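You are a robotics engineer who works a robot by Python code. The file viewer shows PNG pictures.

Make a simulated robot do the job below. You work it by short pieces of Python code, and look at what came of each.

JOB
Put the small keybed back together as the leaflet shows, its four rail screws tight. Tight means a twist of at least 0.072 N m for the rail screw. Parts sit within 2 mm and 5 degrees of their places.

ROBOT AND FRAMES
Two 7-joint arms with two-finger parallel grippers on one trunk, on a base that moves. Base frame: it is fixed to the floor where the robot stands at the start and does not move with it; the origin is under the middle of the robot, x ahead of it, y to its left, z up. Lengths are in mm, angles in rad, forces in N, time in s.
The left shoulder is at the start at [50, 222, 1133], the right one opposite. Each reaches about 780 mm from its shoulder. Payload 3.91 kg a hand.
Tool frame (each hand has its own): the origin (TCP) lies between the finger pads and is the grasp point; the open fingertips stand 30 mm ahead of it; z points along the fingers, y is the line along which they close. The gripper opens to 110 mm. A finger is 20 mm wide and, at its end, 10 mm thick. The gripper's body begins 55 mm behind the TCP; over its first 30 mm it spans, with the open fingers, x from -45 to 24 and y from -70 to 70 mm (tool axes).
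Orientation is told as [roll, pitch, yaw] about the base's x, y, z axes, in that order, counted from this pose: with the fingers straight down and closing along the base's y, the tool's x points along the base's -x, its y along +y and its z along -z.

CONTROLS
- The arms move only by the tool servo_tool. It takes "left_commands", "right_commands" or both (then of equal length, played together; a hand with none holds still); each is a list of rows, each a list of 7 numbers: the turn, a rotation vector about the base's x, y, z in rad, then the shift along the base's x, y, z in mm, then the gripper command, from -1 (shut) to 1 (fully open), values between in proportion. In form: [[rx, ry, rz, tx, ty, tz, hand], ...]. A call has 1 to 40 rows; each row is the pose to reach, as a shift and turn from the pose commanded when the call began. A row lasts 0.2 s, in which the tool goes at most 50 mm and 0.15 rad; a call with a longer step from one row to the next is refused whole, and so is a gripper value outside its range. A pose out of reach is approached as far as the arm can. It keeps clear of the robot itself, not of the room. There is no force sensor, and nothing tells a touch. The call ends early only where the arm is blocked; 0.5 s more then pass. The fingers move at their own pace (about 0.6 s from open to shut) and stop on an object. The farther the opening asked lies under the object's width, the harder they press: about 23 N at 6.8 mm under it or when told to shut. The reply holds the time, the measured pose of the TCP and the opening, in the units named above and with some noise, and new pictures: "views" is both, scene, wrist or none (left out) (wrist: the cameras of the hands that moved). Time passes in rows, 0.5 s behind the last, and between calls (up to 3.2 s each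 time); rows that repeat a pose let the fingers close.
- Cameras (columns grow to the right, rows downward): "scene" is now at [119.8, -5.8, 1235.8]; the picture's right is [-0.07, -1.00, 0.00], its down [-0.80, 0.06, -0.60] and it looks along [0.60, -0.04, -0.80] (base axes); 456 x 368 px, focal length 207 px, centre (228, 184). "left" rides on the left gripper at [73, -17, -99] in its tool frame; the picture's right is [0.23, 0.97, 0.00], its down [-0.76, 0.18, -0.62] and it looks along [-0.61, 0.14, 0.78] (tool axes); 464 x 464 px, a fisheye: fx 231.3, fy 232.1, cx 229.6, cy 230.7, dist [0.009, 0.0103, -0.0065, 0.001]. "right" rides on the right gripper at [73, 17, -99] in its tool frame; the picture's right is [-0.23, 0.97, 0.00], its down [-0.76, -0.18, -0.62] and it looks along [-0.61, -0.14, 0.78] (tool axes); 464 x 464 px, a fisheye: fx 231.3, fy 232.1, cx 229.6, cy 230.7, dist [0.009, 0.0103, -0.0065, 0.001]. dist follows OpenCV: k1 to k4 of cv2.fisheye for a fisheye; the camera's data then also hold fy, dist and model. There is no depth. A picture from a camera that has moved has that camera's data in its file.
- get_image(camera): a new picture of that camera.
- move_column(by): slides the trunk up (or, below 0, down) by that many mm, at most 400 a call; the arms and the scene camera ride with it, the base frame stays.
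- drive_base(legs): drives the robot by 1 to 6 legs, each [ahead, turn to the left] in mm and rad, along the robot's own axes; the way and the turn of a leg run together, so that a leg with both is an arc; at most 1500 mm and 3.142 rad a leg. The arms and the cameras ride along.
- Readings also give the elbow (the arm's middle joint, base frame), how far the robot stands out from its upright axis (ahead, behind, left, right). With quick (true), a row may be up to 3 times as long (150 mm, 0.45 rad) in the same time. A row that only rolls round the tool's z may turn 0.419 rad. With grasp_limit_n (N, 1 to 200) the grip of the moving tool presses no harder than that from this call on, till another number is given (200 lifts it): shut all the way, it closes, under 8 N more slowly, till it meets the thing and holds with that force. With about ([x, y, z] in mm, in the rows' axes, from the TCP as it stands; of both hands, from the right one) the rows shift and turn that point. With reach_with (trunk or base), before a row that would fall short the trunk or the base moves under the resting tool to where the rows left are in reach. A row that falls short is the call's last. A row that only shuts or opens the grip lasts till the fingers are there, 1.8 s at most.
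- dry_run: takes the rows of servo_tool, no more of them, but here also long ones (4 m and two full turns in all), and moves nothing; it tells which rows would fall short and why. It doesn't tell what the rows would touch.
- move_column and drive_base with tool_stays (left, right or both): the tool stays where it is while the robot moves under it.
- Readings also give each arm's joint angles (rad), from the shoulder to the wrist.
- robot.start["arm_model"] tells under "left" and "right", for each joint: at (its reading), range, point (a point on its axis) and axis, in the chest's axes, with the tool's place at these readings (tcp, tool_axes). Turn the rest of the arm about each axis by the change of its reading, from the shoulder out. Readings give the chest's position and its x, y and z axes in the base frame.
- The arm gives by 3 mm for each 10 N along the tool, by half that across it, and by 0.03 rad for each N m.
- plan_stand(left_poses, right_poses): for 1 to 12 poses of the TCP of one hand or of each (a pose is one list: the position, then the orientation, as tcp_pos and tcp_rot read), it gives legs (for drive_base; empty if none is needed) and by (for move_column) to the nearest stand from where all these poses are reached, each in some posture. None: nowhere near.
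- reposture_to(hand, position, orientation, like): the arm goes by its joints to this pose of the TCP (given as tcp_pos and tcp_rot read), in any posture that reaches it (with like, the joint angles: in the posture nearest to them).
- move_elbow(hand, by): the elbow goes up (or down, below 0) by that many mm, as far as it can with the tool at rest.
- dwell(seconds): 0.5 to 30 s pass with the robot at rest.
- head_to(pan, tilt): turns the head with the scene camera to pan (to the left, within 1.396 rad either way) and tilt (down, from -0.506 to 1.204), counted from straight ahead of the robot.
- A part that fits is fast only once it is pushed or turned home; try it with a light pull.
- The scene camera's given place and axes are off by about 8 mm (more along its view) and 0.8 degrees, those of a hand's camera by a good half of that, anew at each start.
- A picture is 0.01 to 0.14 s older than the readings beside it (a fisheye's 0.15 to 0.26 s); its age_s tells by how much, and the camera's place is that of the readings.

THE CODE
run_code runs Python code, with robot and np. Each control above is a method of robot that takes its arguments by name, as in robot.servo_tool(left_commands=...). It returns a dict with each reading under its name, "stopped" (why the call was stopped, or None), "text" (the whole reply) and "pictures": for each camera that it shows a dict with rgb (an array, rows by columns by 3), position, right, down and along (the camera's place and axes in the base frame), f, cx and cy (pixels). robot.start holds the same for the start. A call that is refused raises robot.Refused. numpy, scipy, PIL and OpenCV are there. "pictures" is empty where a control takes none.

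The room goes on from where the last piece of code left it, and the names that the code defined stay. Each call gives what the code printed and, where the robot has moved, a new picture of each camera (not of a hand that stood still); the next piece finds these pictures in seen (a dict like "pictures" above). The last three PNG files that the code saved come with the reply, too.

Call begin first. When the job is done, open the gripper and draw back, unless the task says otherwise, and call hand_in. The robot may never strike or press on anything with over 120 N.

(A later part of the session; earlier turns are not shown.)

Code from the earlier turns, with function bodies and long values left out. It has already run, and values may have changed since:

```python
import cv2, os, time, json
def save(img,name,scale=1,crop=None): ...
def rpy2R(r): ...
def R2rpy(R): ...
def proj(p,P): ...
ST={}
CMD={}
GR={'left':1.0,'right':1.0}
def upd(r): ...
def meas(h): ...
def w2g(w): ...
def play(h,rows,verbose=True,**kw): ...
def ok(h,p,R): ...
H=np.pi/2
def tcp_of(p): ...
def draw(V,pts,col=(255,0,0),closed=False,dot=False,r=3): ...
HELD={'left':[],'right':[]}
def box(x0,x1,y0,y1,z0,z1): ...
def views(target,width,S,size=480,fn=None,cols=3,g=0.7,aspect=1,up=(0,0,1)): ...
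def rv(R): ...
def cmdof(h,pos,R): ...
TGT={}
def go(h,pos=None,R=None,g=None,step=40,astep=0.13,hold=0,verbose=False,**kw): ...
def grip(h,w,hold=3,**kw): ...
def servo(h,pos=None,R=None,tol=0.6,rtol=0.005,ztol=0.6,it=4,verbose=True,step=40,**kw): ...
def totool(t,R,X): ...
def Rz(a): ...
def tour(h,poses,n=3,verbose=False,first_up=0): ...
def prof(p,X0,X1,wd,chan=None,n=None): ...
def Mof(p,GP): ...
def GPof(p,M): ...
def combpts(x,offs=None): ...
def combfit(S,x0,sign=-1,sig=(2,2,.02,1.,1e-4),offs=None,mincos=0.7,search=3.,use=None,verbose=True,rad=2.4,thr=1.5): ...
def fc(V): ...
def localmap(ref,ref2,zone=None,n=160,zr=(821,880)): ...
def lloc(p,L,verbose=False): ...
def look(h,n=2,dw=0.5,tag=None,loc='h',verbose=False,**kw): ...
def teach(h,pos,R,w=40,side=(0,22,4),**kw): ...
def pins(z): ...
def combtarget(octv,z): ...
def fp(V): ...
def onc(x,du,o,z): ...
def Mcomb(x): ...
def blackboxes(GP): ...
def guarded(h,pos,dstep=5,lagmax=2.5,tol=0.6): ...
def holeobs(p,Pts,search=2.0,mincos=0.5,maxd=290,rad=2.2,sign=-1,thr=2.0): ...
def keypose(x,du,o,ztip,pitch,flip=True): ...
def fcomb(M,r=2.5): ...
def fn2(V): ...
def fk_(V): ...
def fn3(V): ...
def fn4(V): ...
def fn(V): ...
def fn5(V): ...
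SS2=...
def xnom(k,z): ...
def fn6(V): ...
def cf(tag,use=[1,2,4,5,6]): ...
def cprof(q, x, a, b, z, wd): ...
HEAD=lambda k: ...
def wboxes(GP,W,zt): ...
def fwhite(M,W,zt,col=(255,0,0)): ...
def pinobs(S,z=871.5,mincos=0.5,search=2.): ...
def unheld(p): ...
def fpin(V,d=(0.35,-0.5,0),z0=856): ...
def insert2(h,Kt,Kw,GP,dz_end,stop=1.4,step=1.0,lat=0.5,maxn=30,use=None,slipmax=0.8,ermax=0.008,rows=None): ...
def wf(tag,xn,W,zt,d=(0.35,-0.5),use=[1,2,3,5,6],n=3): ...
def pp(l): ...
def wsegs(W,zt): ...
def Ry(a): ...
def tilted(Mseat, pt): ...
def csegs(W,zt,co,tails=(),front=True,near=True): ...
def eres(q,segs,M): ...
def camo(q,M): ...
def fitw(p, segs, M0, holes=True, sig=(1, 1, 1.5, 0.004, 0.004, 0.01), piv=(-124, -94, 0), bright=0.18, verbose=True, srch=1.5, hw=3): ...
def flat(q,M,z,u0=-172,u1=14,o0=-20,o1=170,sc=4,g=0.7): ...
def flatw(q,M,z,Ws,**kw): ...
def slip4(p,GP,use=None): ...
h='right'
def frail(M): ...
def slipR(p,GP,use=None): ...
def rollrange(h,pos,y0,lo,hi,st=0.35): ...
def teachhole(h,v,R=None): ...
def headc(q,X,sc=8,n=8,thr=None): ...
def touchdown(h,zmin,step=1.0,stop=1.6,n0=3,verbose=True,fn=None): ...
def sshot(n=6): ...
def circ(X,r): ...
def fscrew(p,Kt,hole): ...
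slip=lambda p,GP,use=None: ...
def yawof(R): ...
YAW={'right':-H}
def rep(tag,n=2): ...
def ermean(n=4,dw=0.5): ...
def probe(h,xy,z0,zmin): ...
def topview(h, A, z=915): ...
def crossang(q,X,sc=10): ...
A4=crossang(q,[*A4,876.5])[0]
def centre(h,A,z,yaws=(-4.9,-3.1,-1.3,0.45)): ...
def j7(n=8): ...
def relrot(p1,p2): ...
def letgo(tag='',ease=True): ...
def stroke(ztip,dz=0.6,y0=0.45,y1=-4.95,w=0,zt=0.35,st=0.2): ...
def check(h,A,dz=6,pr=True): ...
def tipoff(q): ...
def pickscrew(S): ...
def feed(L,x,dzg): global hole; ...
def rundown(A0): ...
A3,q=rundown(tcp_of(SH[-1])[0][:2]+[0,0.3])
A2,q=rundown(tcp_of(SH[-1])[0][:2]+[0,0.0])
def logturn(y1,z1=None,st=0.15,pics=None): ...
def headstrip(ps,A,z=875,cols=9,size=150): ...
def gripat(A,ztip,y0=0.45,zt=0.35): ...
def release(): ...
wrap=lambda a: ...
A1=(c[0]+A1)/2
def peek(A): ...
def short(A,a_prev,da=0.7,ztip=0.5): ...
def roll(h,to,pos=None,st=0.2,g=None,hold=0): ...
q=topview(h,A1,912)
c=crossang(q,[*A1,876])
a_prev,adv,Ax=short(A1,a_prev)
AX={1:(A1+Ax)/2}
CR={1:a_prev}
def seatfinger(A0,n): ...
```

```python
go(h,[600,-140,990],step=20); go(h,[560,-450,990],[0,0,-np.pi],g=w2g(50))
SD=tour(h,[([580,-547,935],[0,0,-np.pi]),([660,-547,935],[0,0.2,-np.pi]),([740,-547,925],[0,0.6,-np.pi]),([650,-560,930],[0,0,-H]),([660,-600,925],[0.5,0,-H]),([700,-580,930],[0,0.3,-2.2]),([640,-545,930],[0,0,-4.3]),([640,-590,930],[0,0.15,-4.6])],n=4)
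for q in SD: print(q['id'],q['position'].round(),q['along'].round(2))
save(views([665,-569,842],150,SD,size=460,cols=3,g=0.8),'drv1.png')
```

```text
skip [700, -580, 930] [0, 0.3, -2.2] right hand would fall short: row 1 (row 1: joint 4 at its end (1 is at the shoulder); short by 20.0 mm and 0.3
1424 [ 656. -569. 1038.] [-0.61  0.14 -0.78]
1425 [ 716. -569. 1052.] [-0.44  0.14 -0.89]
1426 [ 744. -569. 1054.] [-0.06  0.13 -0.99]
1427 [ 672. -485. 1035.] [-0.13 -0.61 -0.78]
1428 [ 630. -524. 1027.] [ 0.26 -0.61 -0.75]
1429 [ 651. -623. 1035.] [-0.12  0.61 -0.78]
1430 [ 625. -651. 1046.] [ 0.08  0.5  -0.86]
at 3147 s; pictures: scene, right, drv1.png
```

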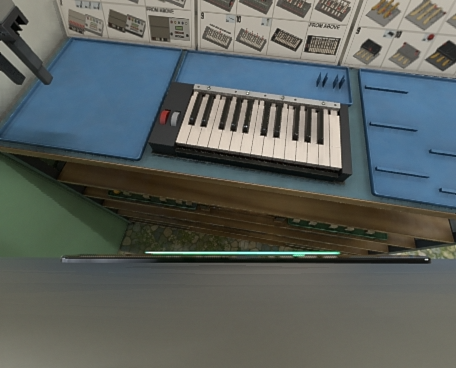

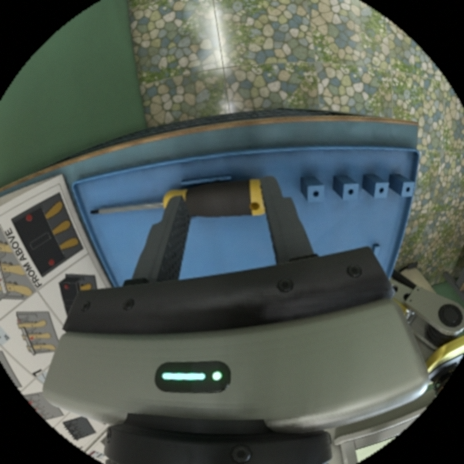

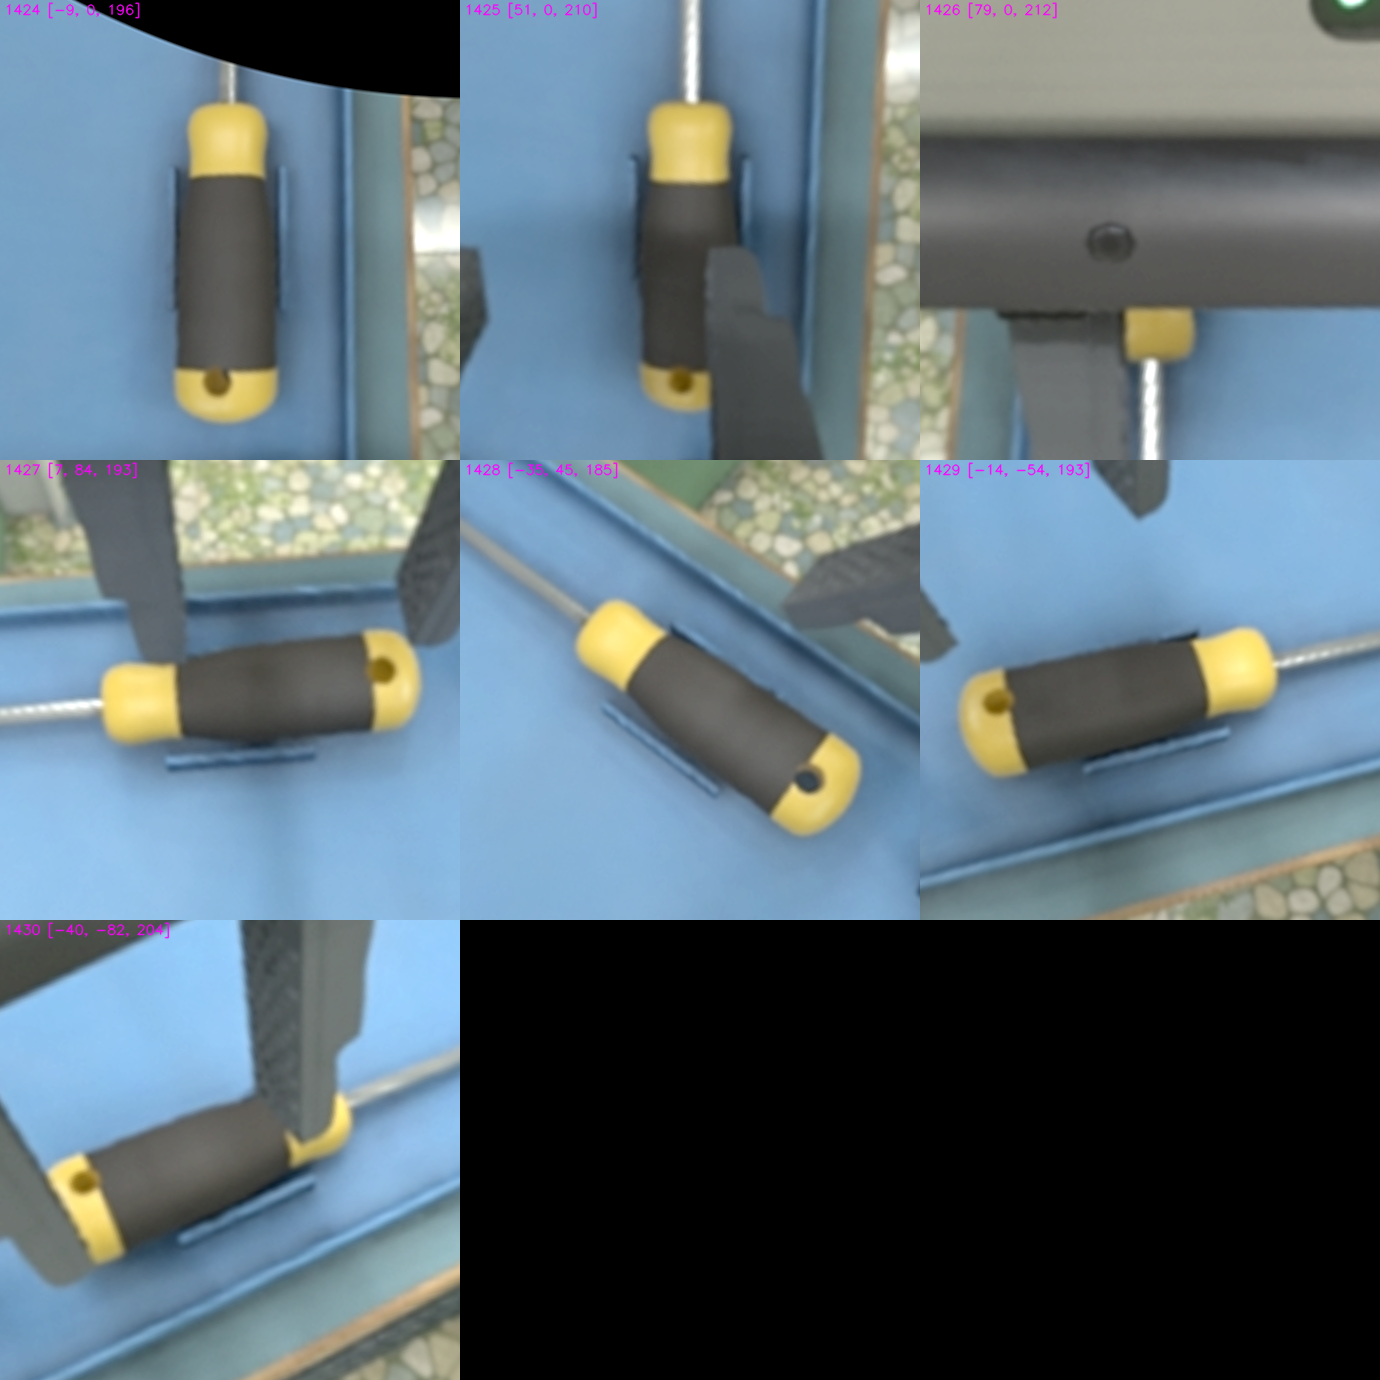

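```python
def sil(q,C,d,r,srch=3.0,L=3):
    # the two outline edges of a round thing at C with axis d: returns (offset of its middle along n, radius, n)
    v=C-q['position']; n=np.cross(d,v); n/=np.linalg.norm(n); s=np.arange(-r-srch,r+srch,0.1)
    P_=C+np.linspace(-L/2,L/2,7)[:,None,None]*d+s[None,:,None]*n; uv=proj(q,P_).astype(np.float32)
    if uv.min()<2 or uv.max()>461 or cv2.remap(q['mask'],uv[...,0],uv[...,1],cv2.INTER_NEAREST).min()==0: return None
    pr=cv2.remap(q['rgb'].astype(np.float32),uv[...,0],uv[...,1],cv2.INTER_CUBIC).mean(0); g=np.linalg.norm(np.gradient(cv2.GaussianBlur(pr[:,None,:],(0,0),2.5)[:,0],axis=0),axis=1)
    k=int(2*srch/0.1); k=min(k,len(s)//2); a=s[:k][g[:k].argmax()]; b=s[-k:][g[-k:].argmax()]
    return (a+b)/2,(b-a)/2,n
d0=np.array([1.,0,0]); prof_=[]
for x,r in((610,14),(616,16),(626,16),(636,16),(646,16),(656,15.5),(666,14.5),(676,13),(686,12.3),(696,12.5),(712,3),(740,3),(770,3),(785,3)):
    C=np.array([x,-569.,840 if x<720 else 838]); o=[(q['id'],)+s for q in SD+SS2 for s in[sil(q,C,d0,r,srch=3 if r>5 else 2.9)] if s is not None]
    if len(o)>=2:
        A_=np.array([k[3][1:] for k in o]); b=np.array([k[1] for k in o]); yz=np.linalg.lstsq(np.vstack([A_,[0,0.02]]),np.r_[b,0],rcond=None)[0]
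        print(x,'axis',(C[1:]+yz).round(2),'r',np.round([k[2] for k in o],1),'res',(A_@yz-b).round(1))
q=SD[2]; print(prof(q,[770,-569,838],[815,-569,838],1.5)); print(prof(SD[0],[590,-569,840],[630,-569,840],4),prof(SD[1],[690,-561,840],[720,-561,840],2))
save(np.hstack([views([795,-569,838],30,[s],size=450,cols=1,g=0.7) for s in(SD[2],SD[1],SD[5])]),'drvtip.png')
```

```text
610 axis [-568.43  841.86] r [15.2 15.3 15.6 15.8 15.2] res [-0.6  0.2  0.2 -0.1  0.3]
616 axis [-568.85  839.62] r [16.6 16.7 16.4 14.3 16.6 16.5] res [-1.4  0.8  0.2  1.3 -0.5 -0.3]
626 axis [-568.16  842.13] r [16.3 16.2 16.  16.5 16.7 16.  14.7] res [-0.4 -0.1  0.  -0.  -0.1  0.1  0.5]
636 axis [-568.59  839.46] r [16.2 16.4 16.1 18.1 18.2 16.1 17.9] res [-0.9  0.4  0.   0.6  0.1 -0.3  0.2]
646 axis [-568.33  838.95] r [17.4 16.3 17.  17.6 17.4 17.3 17.6] res [-0.3  0.5 -0.7  0.3 -0.1  0.   0.2]
656 axis [-568.31  838.04] r [17.2 16.6 16.6 17.4 17.5 17.2 17.4] res [-0.1  0.  -0.3  0.2 -0.3  0.2  0.3]
666 axis [-568.84  838.77] r [16.4 16.4 15.  15.3 16.9 16.9 16.8 17. ] res [-0.   0.6 -0.1 -0.2 -0.1 -0.2 -0.2  0.1]
676 axis [-569.06  842.75] r [15.  14.9 14.2 14.3 15.  13.1] res [ 0.5  0.6 -0.6 -0.5  0.4 -0.4]
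686 axis [-568.47  838.57] r [12.2 12.3 12.1 12.6 12.1 10.4] res [-0.5  0.3 -0.  -0.   0.1  0.1]
696 axis [-568.53  838.2 ] r [12.9 12.9 12.6 13.5 12.8 12.7] res [-0.4  0.4 -0.2 -0.1  0.   0.3]
712 axis [-569.49  838.34] r [0.8 1.7 1.2 1.  1.2 1.  1.6 3.7] res [-0.1  0.   0.1 -0.   0.1  0.4 -0.4 -0. ]
740 axis [-569.05  837.62] r [1.2 1.2 2.4 2.7 2.5 1.6] res [ 1.   0.3 -1.1 -0.  -0.3  0.2]
770 axis [-569.21  834.31] r [1.3 2.3 2.2 2.4 2.7 1.2] res [ 0.9 -0.4 -0.5 -0.5 -0.3  0.8]
785 axis [-569.41  833.85] r [1.3 1.4 2.1 2.3 2.8 2.3 1.1] res [ 0.7  0.8 -0.4 -0.7 -0.5 -0.5  0.7]
[(770.5, -12), (773.6, 10), (774.3, 12), (777.1, -11), (780.3, 13), (783.1, -10), (783.9, -11), (787.1, 9), (789.8, -9), (792.9, -51), (805.3, 25), (806.2, 32), (812.4, -11), (813.5, -15)]
[(591.5, 4), (602.8, 22), (605.5, 7), (606.2, 8), (612.0, -16), (612.7, -15), (617.1, 5), (618.9, -29)] [(705.3, -23)]
at 3147 s; pictures: drvtip.png
```

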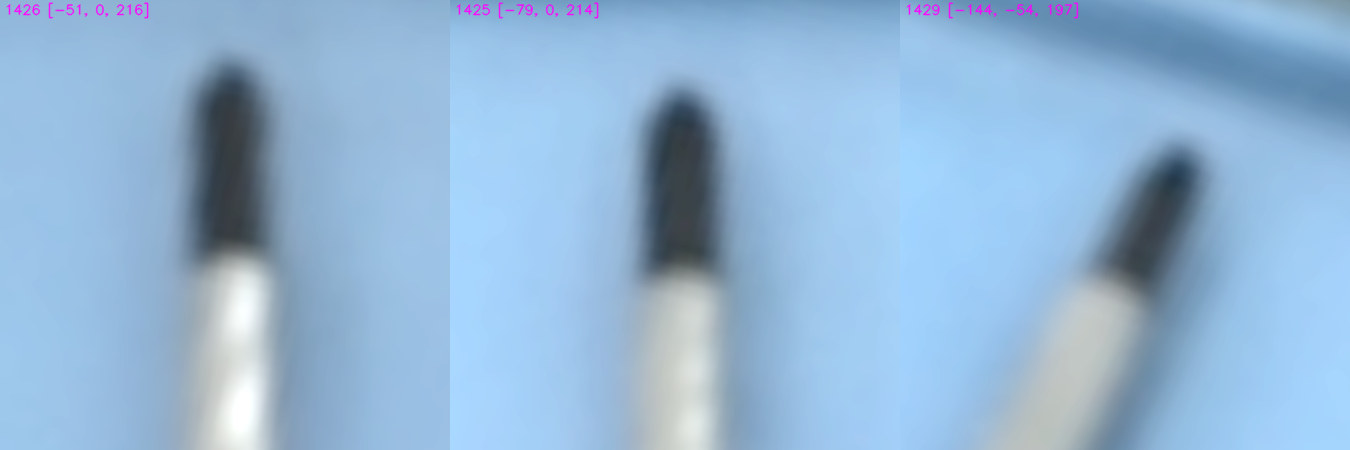

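```python
dD=np.array([1,-0.005,-0.026]); dD/=np.linalg.norm(dD); O_D=np.array([603,-568.3,840.6])
yD=np.cross([0,0,1],dD); yD/=np.linalg.norm(yD); MD0=(np.c_[dD,yD,np.cross(dD,yD)],O_D)   # driver frame: x from butt to tip, z toward the hanging hole side
RD=rpy2R([0,0.2,-np.pi-0.005]); posD=np.array([690,-568.7,834.2])-30*RD[:,2]
go(h,[600,-540,960],[0,0,-3.8]); go(h,[640,-560,950],RD,g=w2g(36))
print(posD,ok(h,posD,RD),ok(h,posD+[0,0,70],RD))
GD=(MD0[0].T@(posD-MD0[1]),MD0[0].T@RD); print(GD[0])
def handposes(B,a,head=-H):
    # B: butt of the driver; the driver points along heading, a below level
    d=np.array([np.cos(head)*np.cos(a),np.sin(head)*np.cos(a),-np.sin(a)]); y=np.cross([0,0,1],d); y/=np.linalg.norm(y); Rm=np.c_[d,y,np.cross(d,y)]
    return (Rm@GD[0]+B,Rm@GD[1]),(B+d*SL,np.c_[Rm[:,2],np.cross(d,Rm[:,2]),d]),(Rm,np.array(B,float))
SL=14.
for B in([500,60,1080],[520,100,1060],[480,100,1100]):
    for a in(0.3,0.6):
        r_,l_,_=handposes(B,a,-H); print(B,a,R2rpy(l_[1]).round(2),ok('left',*l_)[1][:100],'|',ok('left',l_[0]-70*l_[1][:,2],l_[1])[0])
```

```text
[ 684.04 -568.67  863.6 ] (True, 'every row is in reach') (True, 'every row is in reach')
[80.42  0.03 25.1 ]
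[500, 60, 1080] 0.3 [0.   1.27 1.57] every row is in reach | True
[500, 60, 1080] 0.6 [0.   0.97 1.57] every row is in reach | True
[520, 100, 1060] 0.3 [0.   1.27 1.57] every row is in reach | True
[520, 100, 1060] 0.6 [0.   0.97 1.57] every row is in reach | True
[480, 100, 1100] 0.3 [0.   1.27 1.57] every row is in reach | True
[480, 100, 1100] 0.6 [0.   0.97 1.57] every row is in reach | True
at 3150 s; pictures: scene, right
```

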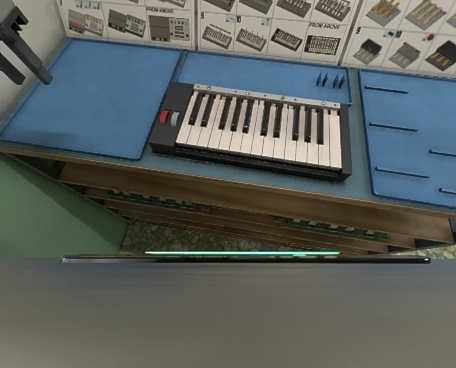

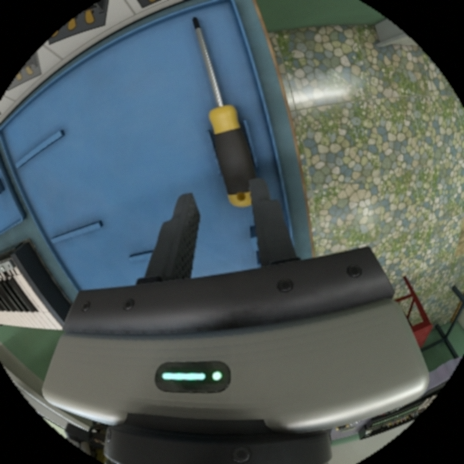

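```python
PROF=[(0,3),(3,10),(7,14.5),(12,16.2),(47,16.2),(60,15.4),(70,14),(80,12.4),(85,12.3),(94,12.8),(100,11),(102.5,6),(102.6,2.6),(198,2.6),(204,0.8)]
def fdrv(M,col=(255,0,0)):
    def f(V):
        d=M[0][:,0]
        for sg in(-1,1):
            pts=[]
            for s,r in PROF:
                C=M[1]+d*s; n=np.cross(d,C-V['position']); n/=np.linalg.norm(n); pts.append(C+sg*r*n)
            draw(V,pts,col)
    return f
p=servo(h,posD+[0,0,32],RD,step=12)
p=guarded(h,posD,tol=0.6); p0=look(h,n=3,dw=0.5)
grip(h,0,hold=7); p1=look(h,n=3,dw=0.5); GD=GPof(p1,MD0); print(GD[0]); PICKPOSE=(TGT[h][0].copy(),TGT[h][1].copy(),tcp_of(p1))
go(h,TGT[h][0]+[0,0,15],step=2.5); p2=look(h,n=3,dw=1.0); print(ST[h+'_width'])
save(np.hstack([views(Mof(s,GD)[1]+[120,0,0],230,[s],size=450,cols=1,g=0.8,fn=fdrv(M_),aspect=0.6) for s,M_ in((p0,MD0),(p1,MD0),(p2,Mof(p2,GD)))]),'drv_lift.png')
```

```text
servo right 0 at [ 683.76 -568.65  895.65] e [-0.28  0.02  0.05] [-4.  -0.2 -3.8] n 0
  servo right 2 at [ 684.36 -569.25  865.35] e [ 0.32 -0.58  1.75] [-2.1 -7.6 -6. ] n 0
  grip right asked 0 reads 25.9
[80.12  0.62 26.07]
25.9
at 3165 s; pictures: scene, right, drv_lift.png
```

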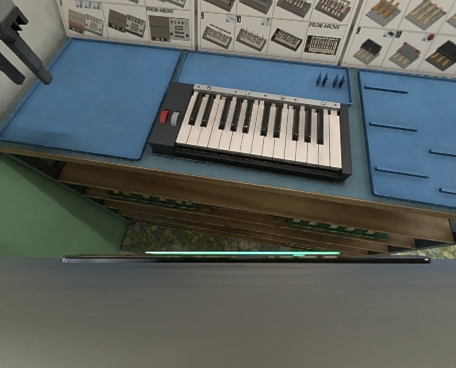

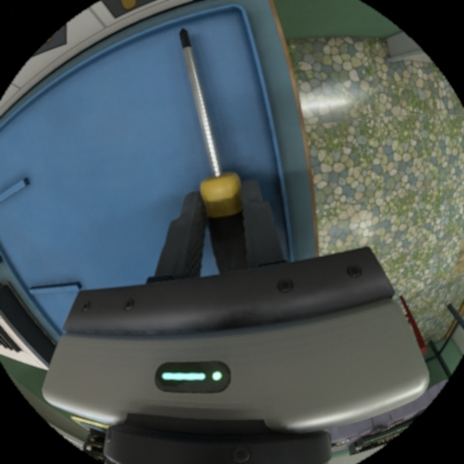

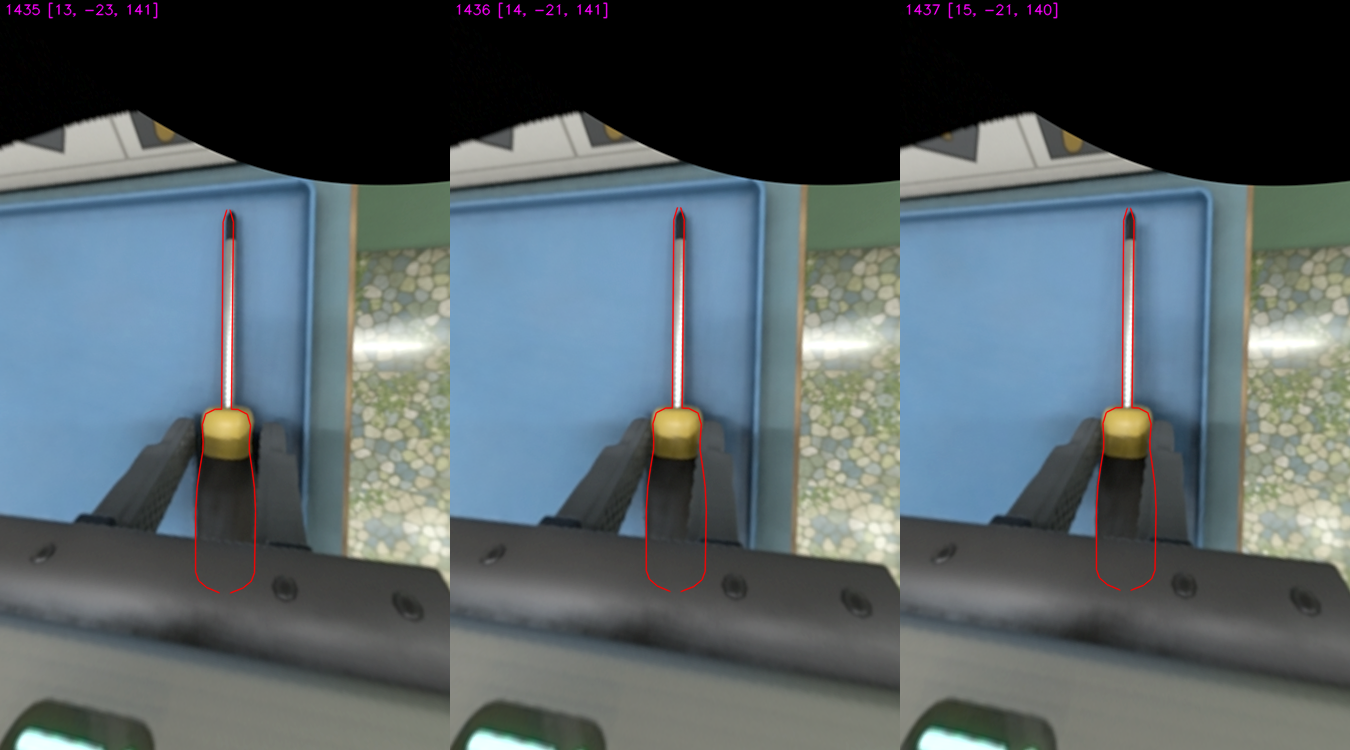

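```python
HELD[h]=[totool(*GD,box(-2,104,-18,18,-18,18)),totool(*GD,box(100,206,-4,4,-4,4))]
go(h,TGT[h][0]+[0,0,100],step=10)
BH=np.array([520,60,1010.]); rH,lH,MH=handposes(BH,0.25,-H)
go(h,[560,-330,1000],step=20)
go(h,None,Rz(-0.8)@TGT[h][1],astep=0.08)
print(ok(h,*rH),rH[0],R2rpy(rH[1]))
go(h,[530,-200,1010],rH[1],step=15,astep=0.08); go(h,*rH,step=15)
p=look(h,n=3,dw=0.8); M=Mof(p,GD); print(ST[h+'_width'],M[1]-BH)
upd(robot.head_to(pan=-0.17,tilt=0.85)); s=sshot(4)
save(np.hstack([views(M[1]+M[0][:,0]*120,230,[p],size=450,cols=1,g=0.8,fn=fdrv(M),aspect=0.75),views(M[1]+M[0][:,0]*90,300,[s],size=900,cols=1,g=0.8,fn=fdrv(M),aspect=1.5)]),'drv_ho.png')
```

```text
(True, 'every row is in reach') [ 520.62  -24.08 1015.44] [ 0.   -0.02  1.57]
25.9 [ 0.3   1.89 -2.56]
at 3182 s; pictures: scene, right, drv_ho.png
```

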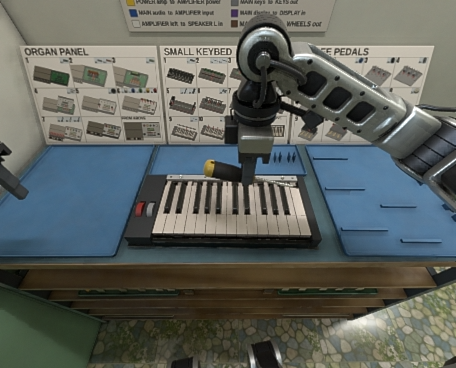

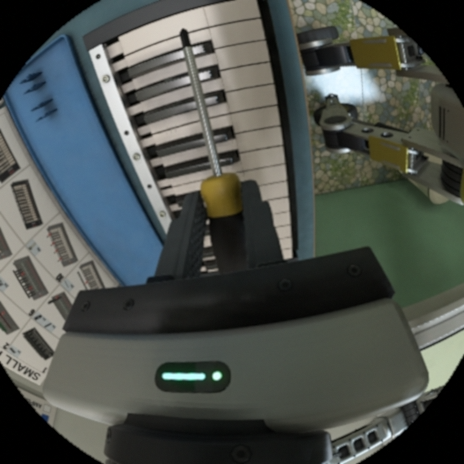

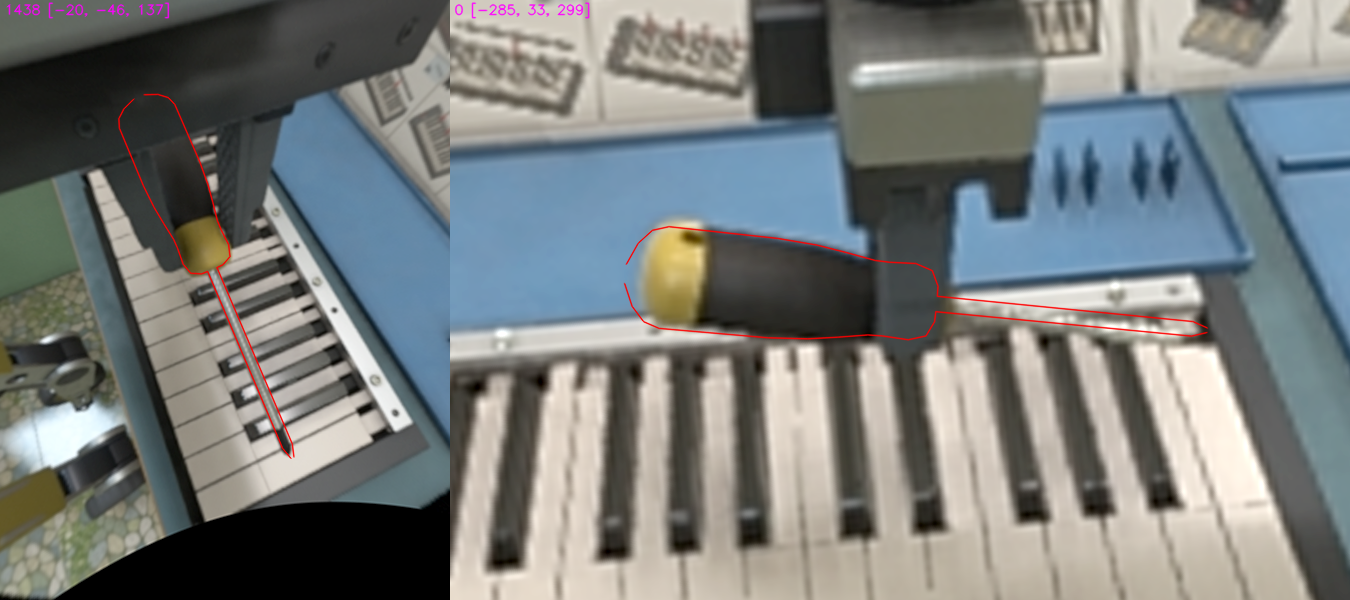

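```python
import time
h='right'; pR=look('right',n=3); M=Mof(pR,GD); print(M[0].round(3),M[1].round(1))
d=M[0][:,0]; y=np.cross([0,0,1],d); y/=np.linalg.norm(y); up=np.cross(d,y)
RL=np.c_[up,np.cross(d,up),d]; PL=M[1]+d*SL; print(RL.round(3),PL)
for s in(0,-70,-130): print(ok('left',PL+d*s,RL))
go('left',[500,300,1050],[0,0,2.4],g=w2g(44))
go('left',[510,260,1050],[0,0,H])
go('left',PL-130*d,RL)
print(ST['left_tcp_pos'],ST['left_tcp_rot'],ST['left_joint angles'],ST['left_elbow'],ST['right_tcp_pos'])
```

```text
[[ 0.    1.    0.  ]
 [-0.97  0.   -0.25]
 [-0.25 -0.    0.97]] [ 520.3   61.9 1007.5]
[[ 0.   -1.    0.  ]
 [-0.25 -0.   -0.97]
 [ 0.97  0.   -0.25]] [ 520.28   48.34 1003.94]
(True, 'every row is in reach')
(True, 'every row is in reach')
(True, 'every row is in reach')
[522.4, 174.1, 1037.3] [-0.007, 1.316, 1.565] [0.941, 0.86, -0.972, 1.639, -0.723, 1.161, -1.33] [258.4, 467.5, 1063.0] [520.8, -21.2, 1012.5]
at 3189 s; pictures: scene, left
```

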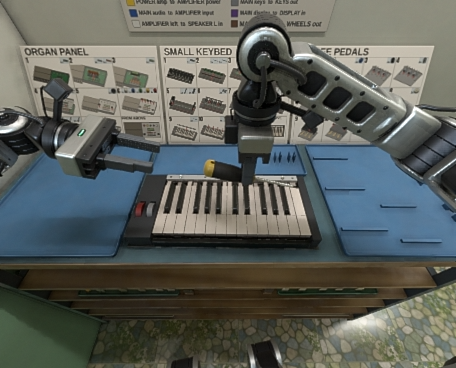

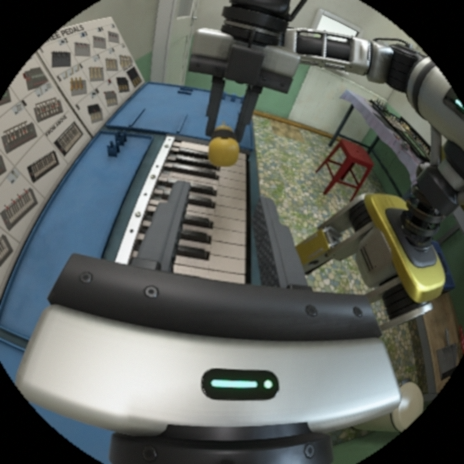

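```python
h='left'
go('left',PL-55*d,RL,step=15); pL=servo('left',tol=0.7,it=3); pL=look('left',n=4); pR=look('right',n=4); M=Mof(pR,GD)
print(tcp_of(pL)[0],rv(tcp_of(pL)[1]@RL.T),M[1])
save(views(M[1]+M[0][:,0]*40,150,[pL,pR],size=660,fn=fdrv(M),cols=2,g=0.6),'a.png')
```

```text
  servo left 1 at [ 520.7   101.83 1018.28] e [0.47 0.26 0.48] [ 1.1 -1.9 -1.7] n 0
[ 520.7   101.81 1018.35] [ 0. -0. -0.] [ 520.18   62.17 1007.14]
at 3193 s; pictures: scene, left, a.png
```

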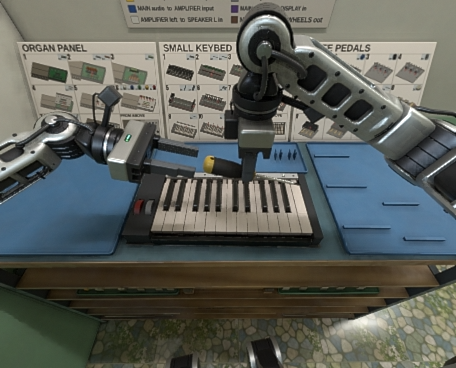

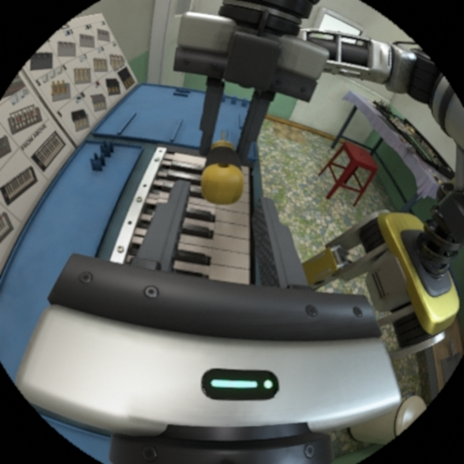

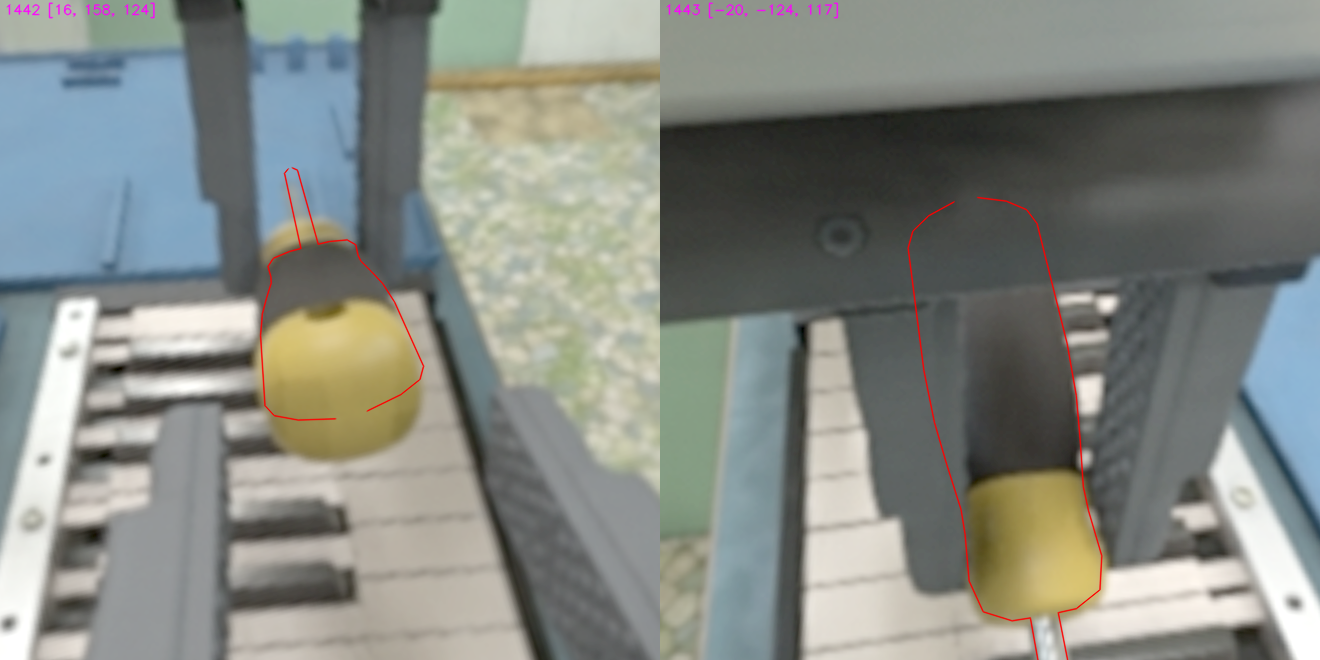

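```python
def frings(M,col=(255,0,0),ss=(0,3,7,12,30,47,80,94,102.5)):
    def f(V):
        th=np.linspace(0,2*np.pi,49)
        for s in ss:
            r=np.interp(s,[a for a,b in PROF],[b for a,b in PROF])
            draw(V,[M[1]+M[0]@[s,r*np.cos(t),r*np.sin(t)] for t in th],col)
        draw(V,[M[1]+M[0]@[s,0,0] for s in(102,204)],col)
    return f
sc=sshot()
a=views(M[1]+M[0][:,0]*20,90,[pL],size=600,fn=frings(M),cols=1,g=0.6); b=views(M[1]+M[0][:,0]*20,90,[pL],size=600,cols=1,g=0.6)
c=views(M[1]+M[0][:,0]*70,320,[sc],size=1200,fn=fdrv(M),cols=1,g=0.6,aspect=2.4)
save(np.vstack([np.hstack([a,b]),c]),'a.png')
```

```text
at 3194 s; pictures: scene, a.png
```

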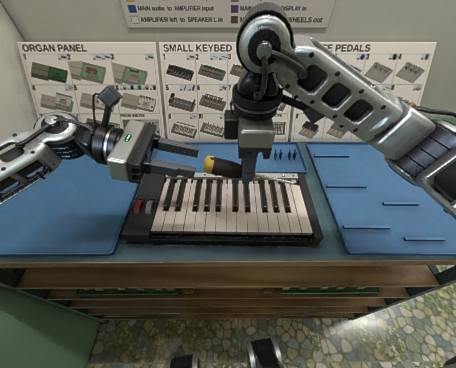

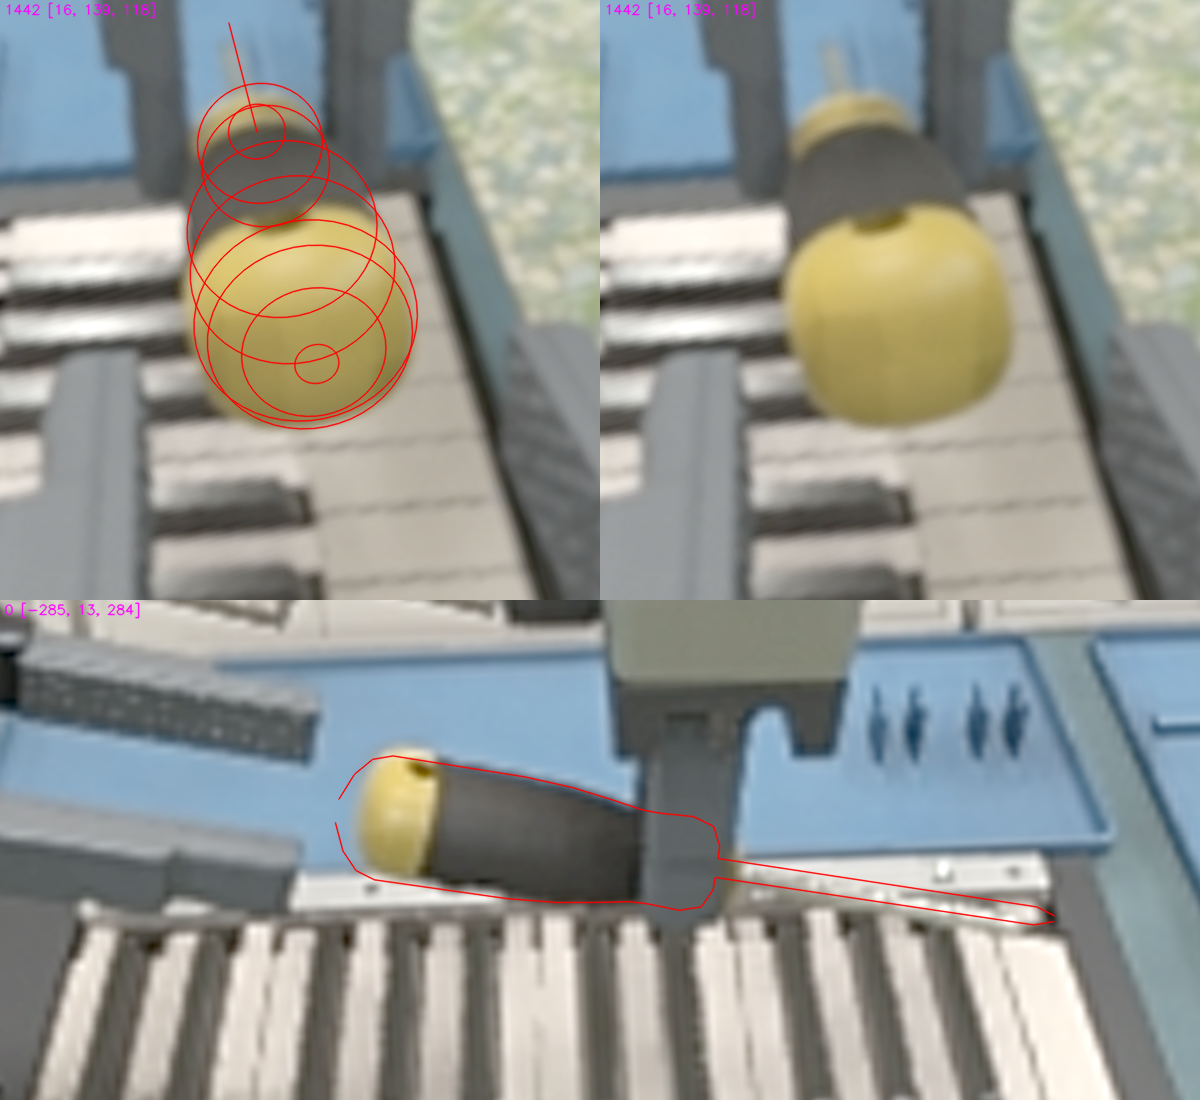

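```python
PL=M[1]+M[0][:,0]*SL+[0.6,0,0]
go('left',PL-25*d,RL,step=8); go('left',PL,RL,step=6); pL=servo('left',tol=0.6,it=3); pL=look('left',n=4); pR=look('right',n=3); M=Mof(pR,GD); print(M[1])
sc=sshot()
a=views(M[1]+M[0][:,0]*35,110,[pL],size=600,fn=frings(M),cols=1,g=0.6); b=views(M[1]+M[0][:,0]*35,110,[pL],size=600,cols=1,g=0.6)
c=views(M[1]+M[0][:,0]*70,320,[sc],size=1200,cols=1,g=0.6,aspect=2.4)
save(np.vstack([np.hstack([a,b]),c]),'a.png')
```

```text
servo left 2 at [ 521.04   48.51 1003.16] e [ 0.23 -0.11 -0.45] [ 0.6 -1.9 -1. ] n 0
[ 520.17   62.17 1007.11]
at 3201 s; pictures: scene, left, a.png
```

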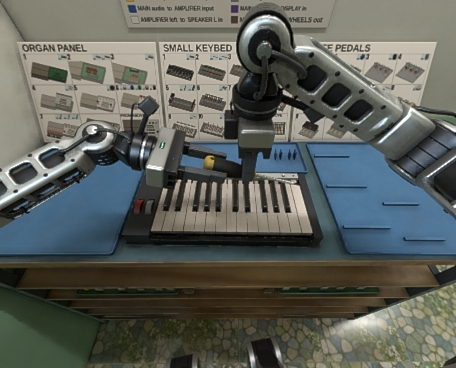

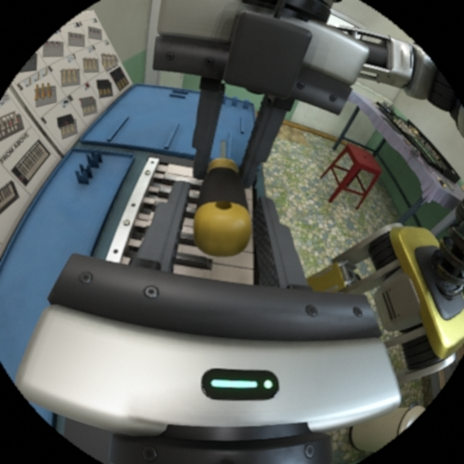

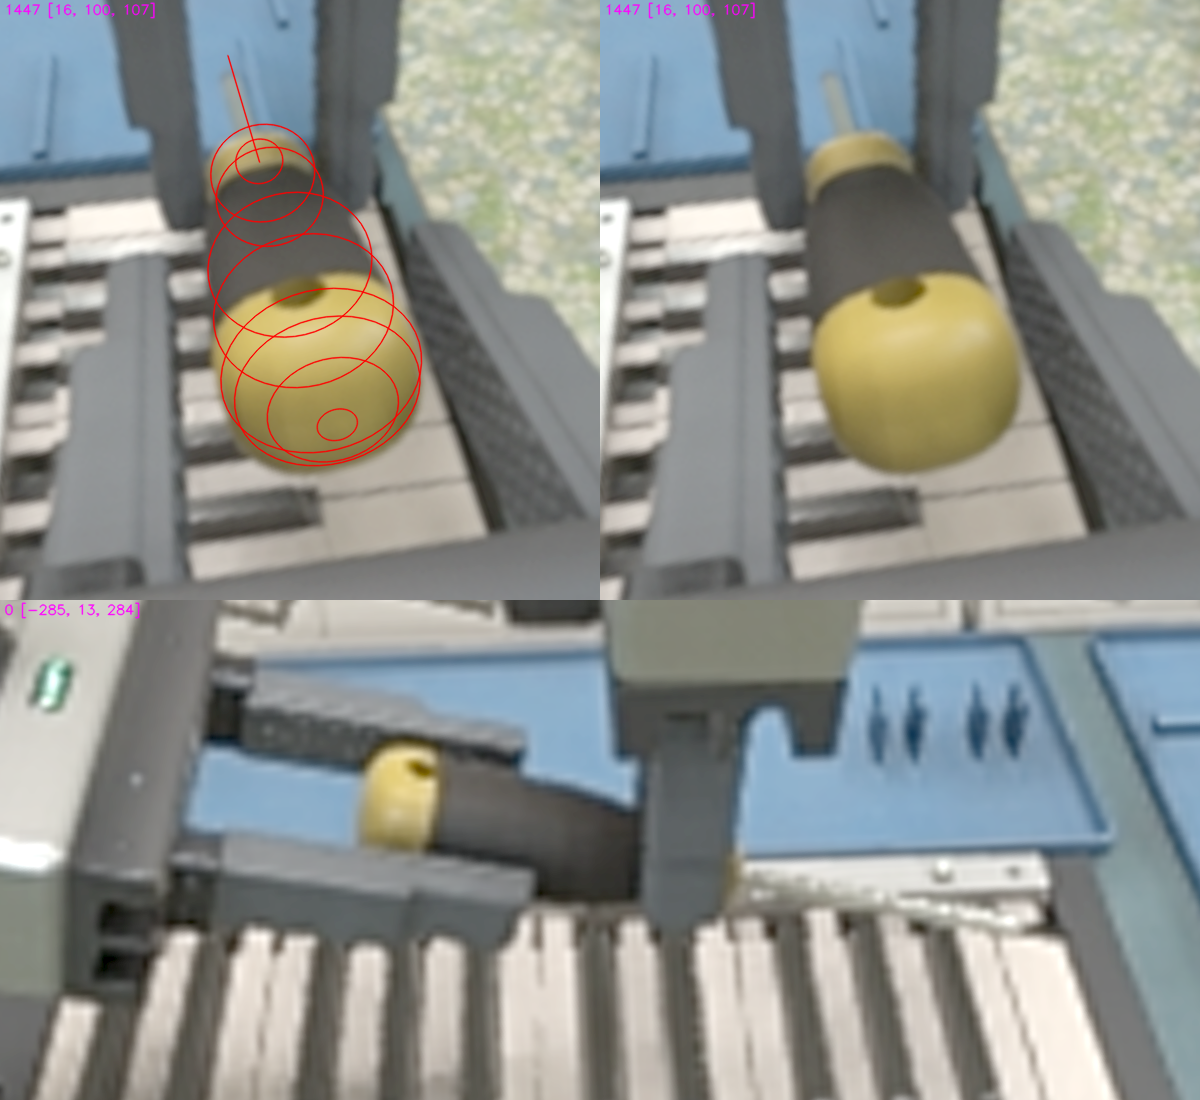

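```python
pR0=look('right',n=4); pL0=pL
grip('left',34,hold=3); grip('left',29,hold=3); grip('left',0,hold=4)
pL=look('left',n=4); pR=look('right',n=4); M=Mof(pR,GD); print(M[1],tcp_of(pL)[0],rv(tcp_of(pL)[1]@RL.T)*1000,ST['right_width'],ST['left_width'])
tip=M[1]+M[0][:,0]*204
a=views(M[1]+M[0][:,0]*35,110,[pL],size=600,cols=1,g=0.6); b=views(tip-M[0][:,0]*15,60,[pL],size=600,cols=1,g=0.6,fn=lambda V:draw(V,[tip,tip+[3,0,0]],(255,0,0)))
c=views(tip-M[0][:,0]*20,70,[pR0,pR],size=600,cols=2,g=0.6,fn=fdrv(M))
save(np.vstack([np.hstack([a,b]),c]),'a.png')
```

```text
grip left asked 34 reads 34.5
  grip left asked 29 reads 32.8
  grip left asked 0 reads 32.6
[ 520.16   62.17 1007.1 ] [ 521.1    48.8  1002.74] [ 0.19 -1.82  0.37] 26.1 32.6
at 3206 s; pictures: scene, left, a.png
```

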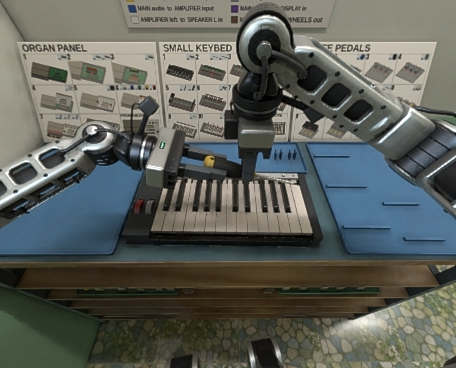

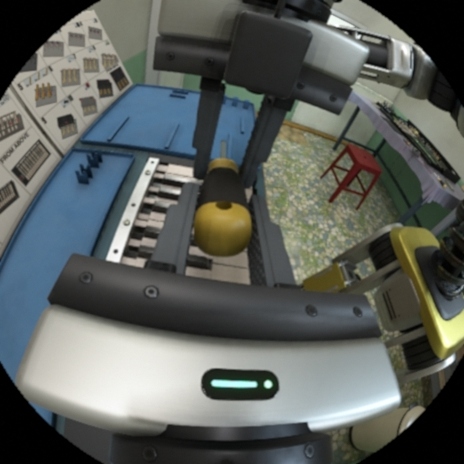

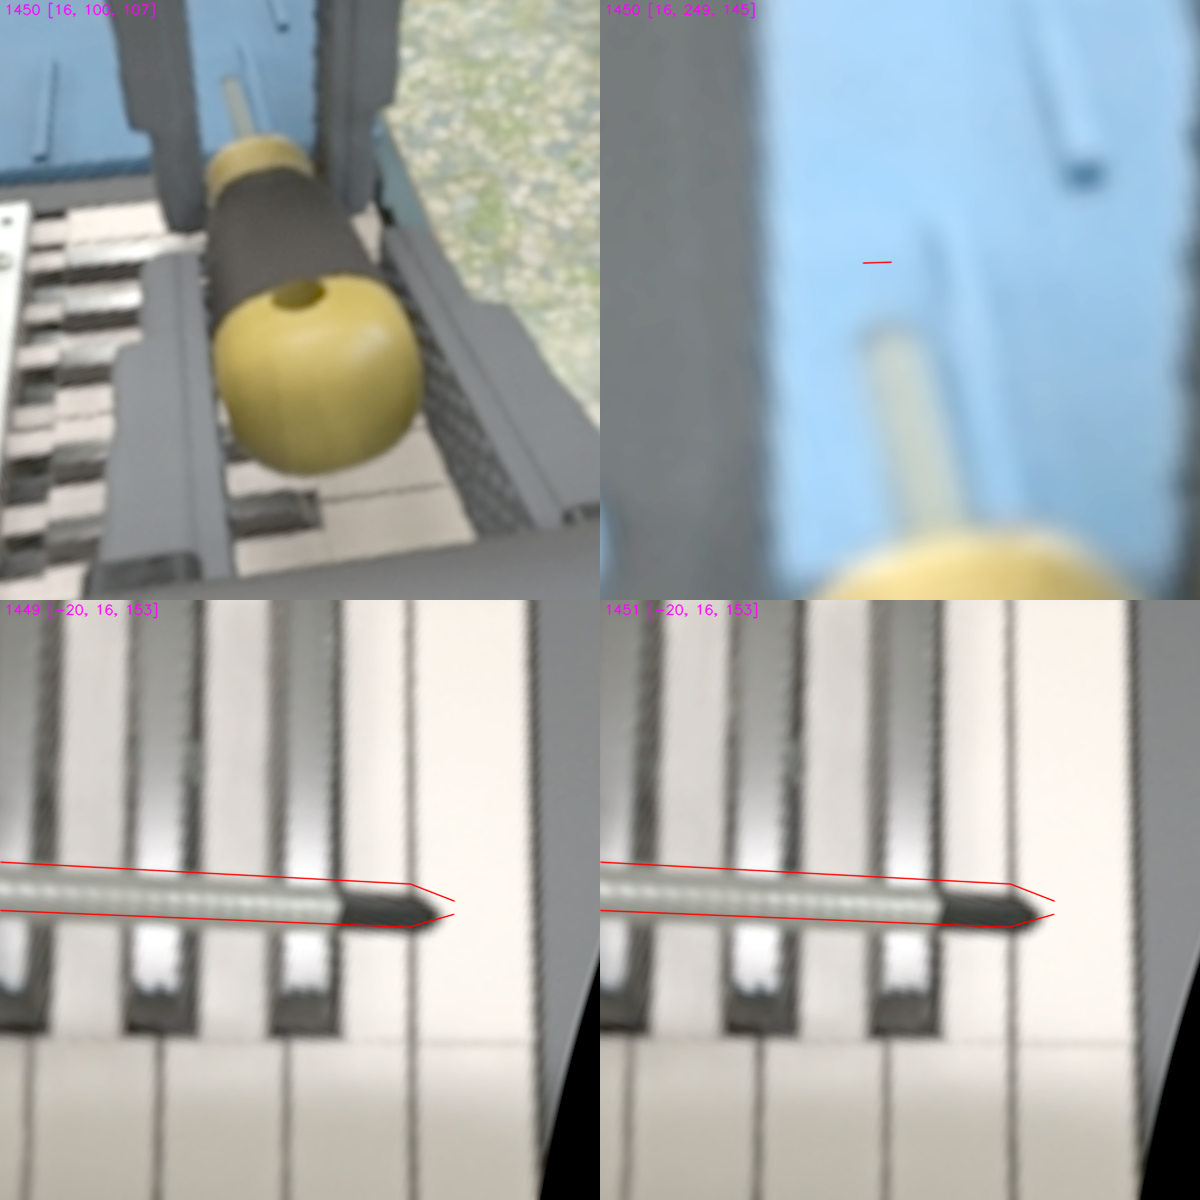

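```python
HO=dict(L=tcp_of(pL),R=tcp_of(pR),pL=pL,pR=pR,pR0=pR0,pL0=pL0,TL=TGT['left'],TR=TGT['right'],JR=list(ST['right_joint angles']),JL=list(ST['left_joint angles']))
grip('right',25,hold=3); grip('right',29,hold=3); grip('right',40,hold=3)
p1=look('left',n=4); q1=look('right',n=3)
go('right',TGT['right'][0]+[0,0,12],step=4); go('right',TGT['right'][0]+[0,-15,35],step=10)
p2=look('left',n=4); q2=look('right',n=3); print(ST['left_width'],tcp_of(p2)[0],tcp_of(q2)[0])
HELD['right']=None
a=views(M[1]+M[0][:,0]*60,110,[pL,p1,p2],size=440,cols=3,g=0.6)
c=views(tip-M[0][:,0]*50,140,[pR,q1,q2],size=440,cols=3,g=0.6,fn=fdrv(M))
save(np.vstack([a,c]),'a.png')
```

```text
grip right asked 25 reads 26.4
  grip right asked 29 reads 29.1
  grip right asked 40 reads 40.1
32.6 [ 520.8    48.6  1002.67] [ 520.98  -22.23 1011.43]
at 3211 s; pictures: scene, right, a.png
```

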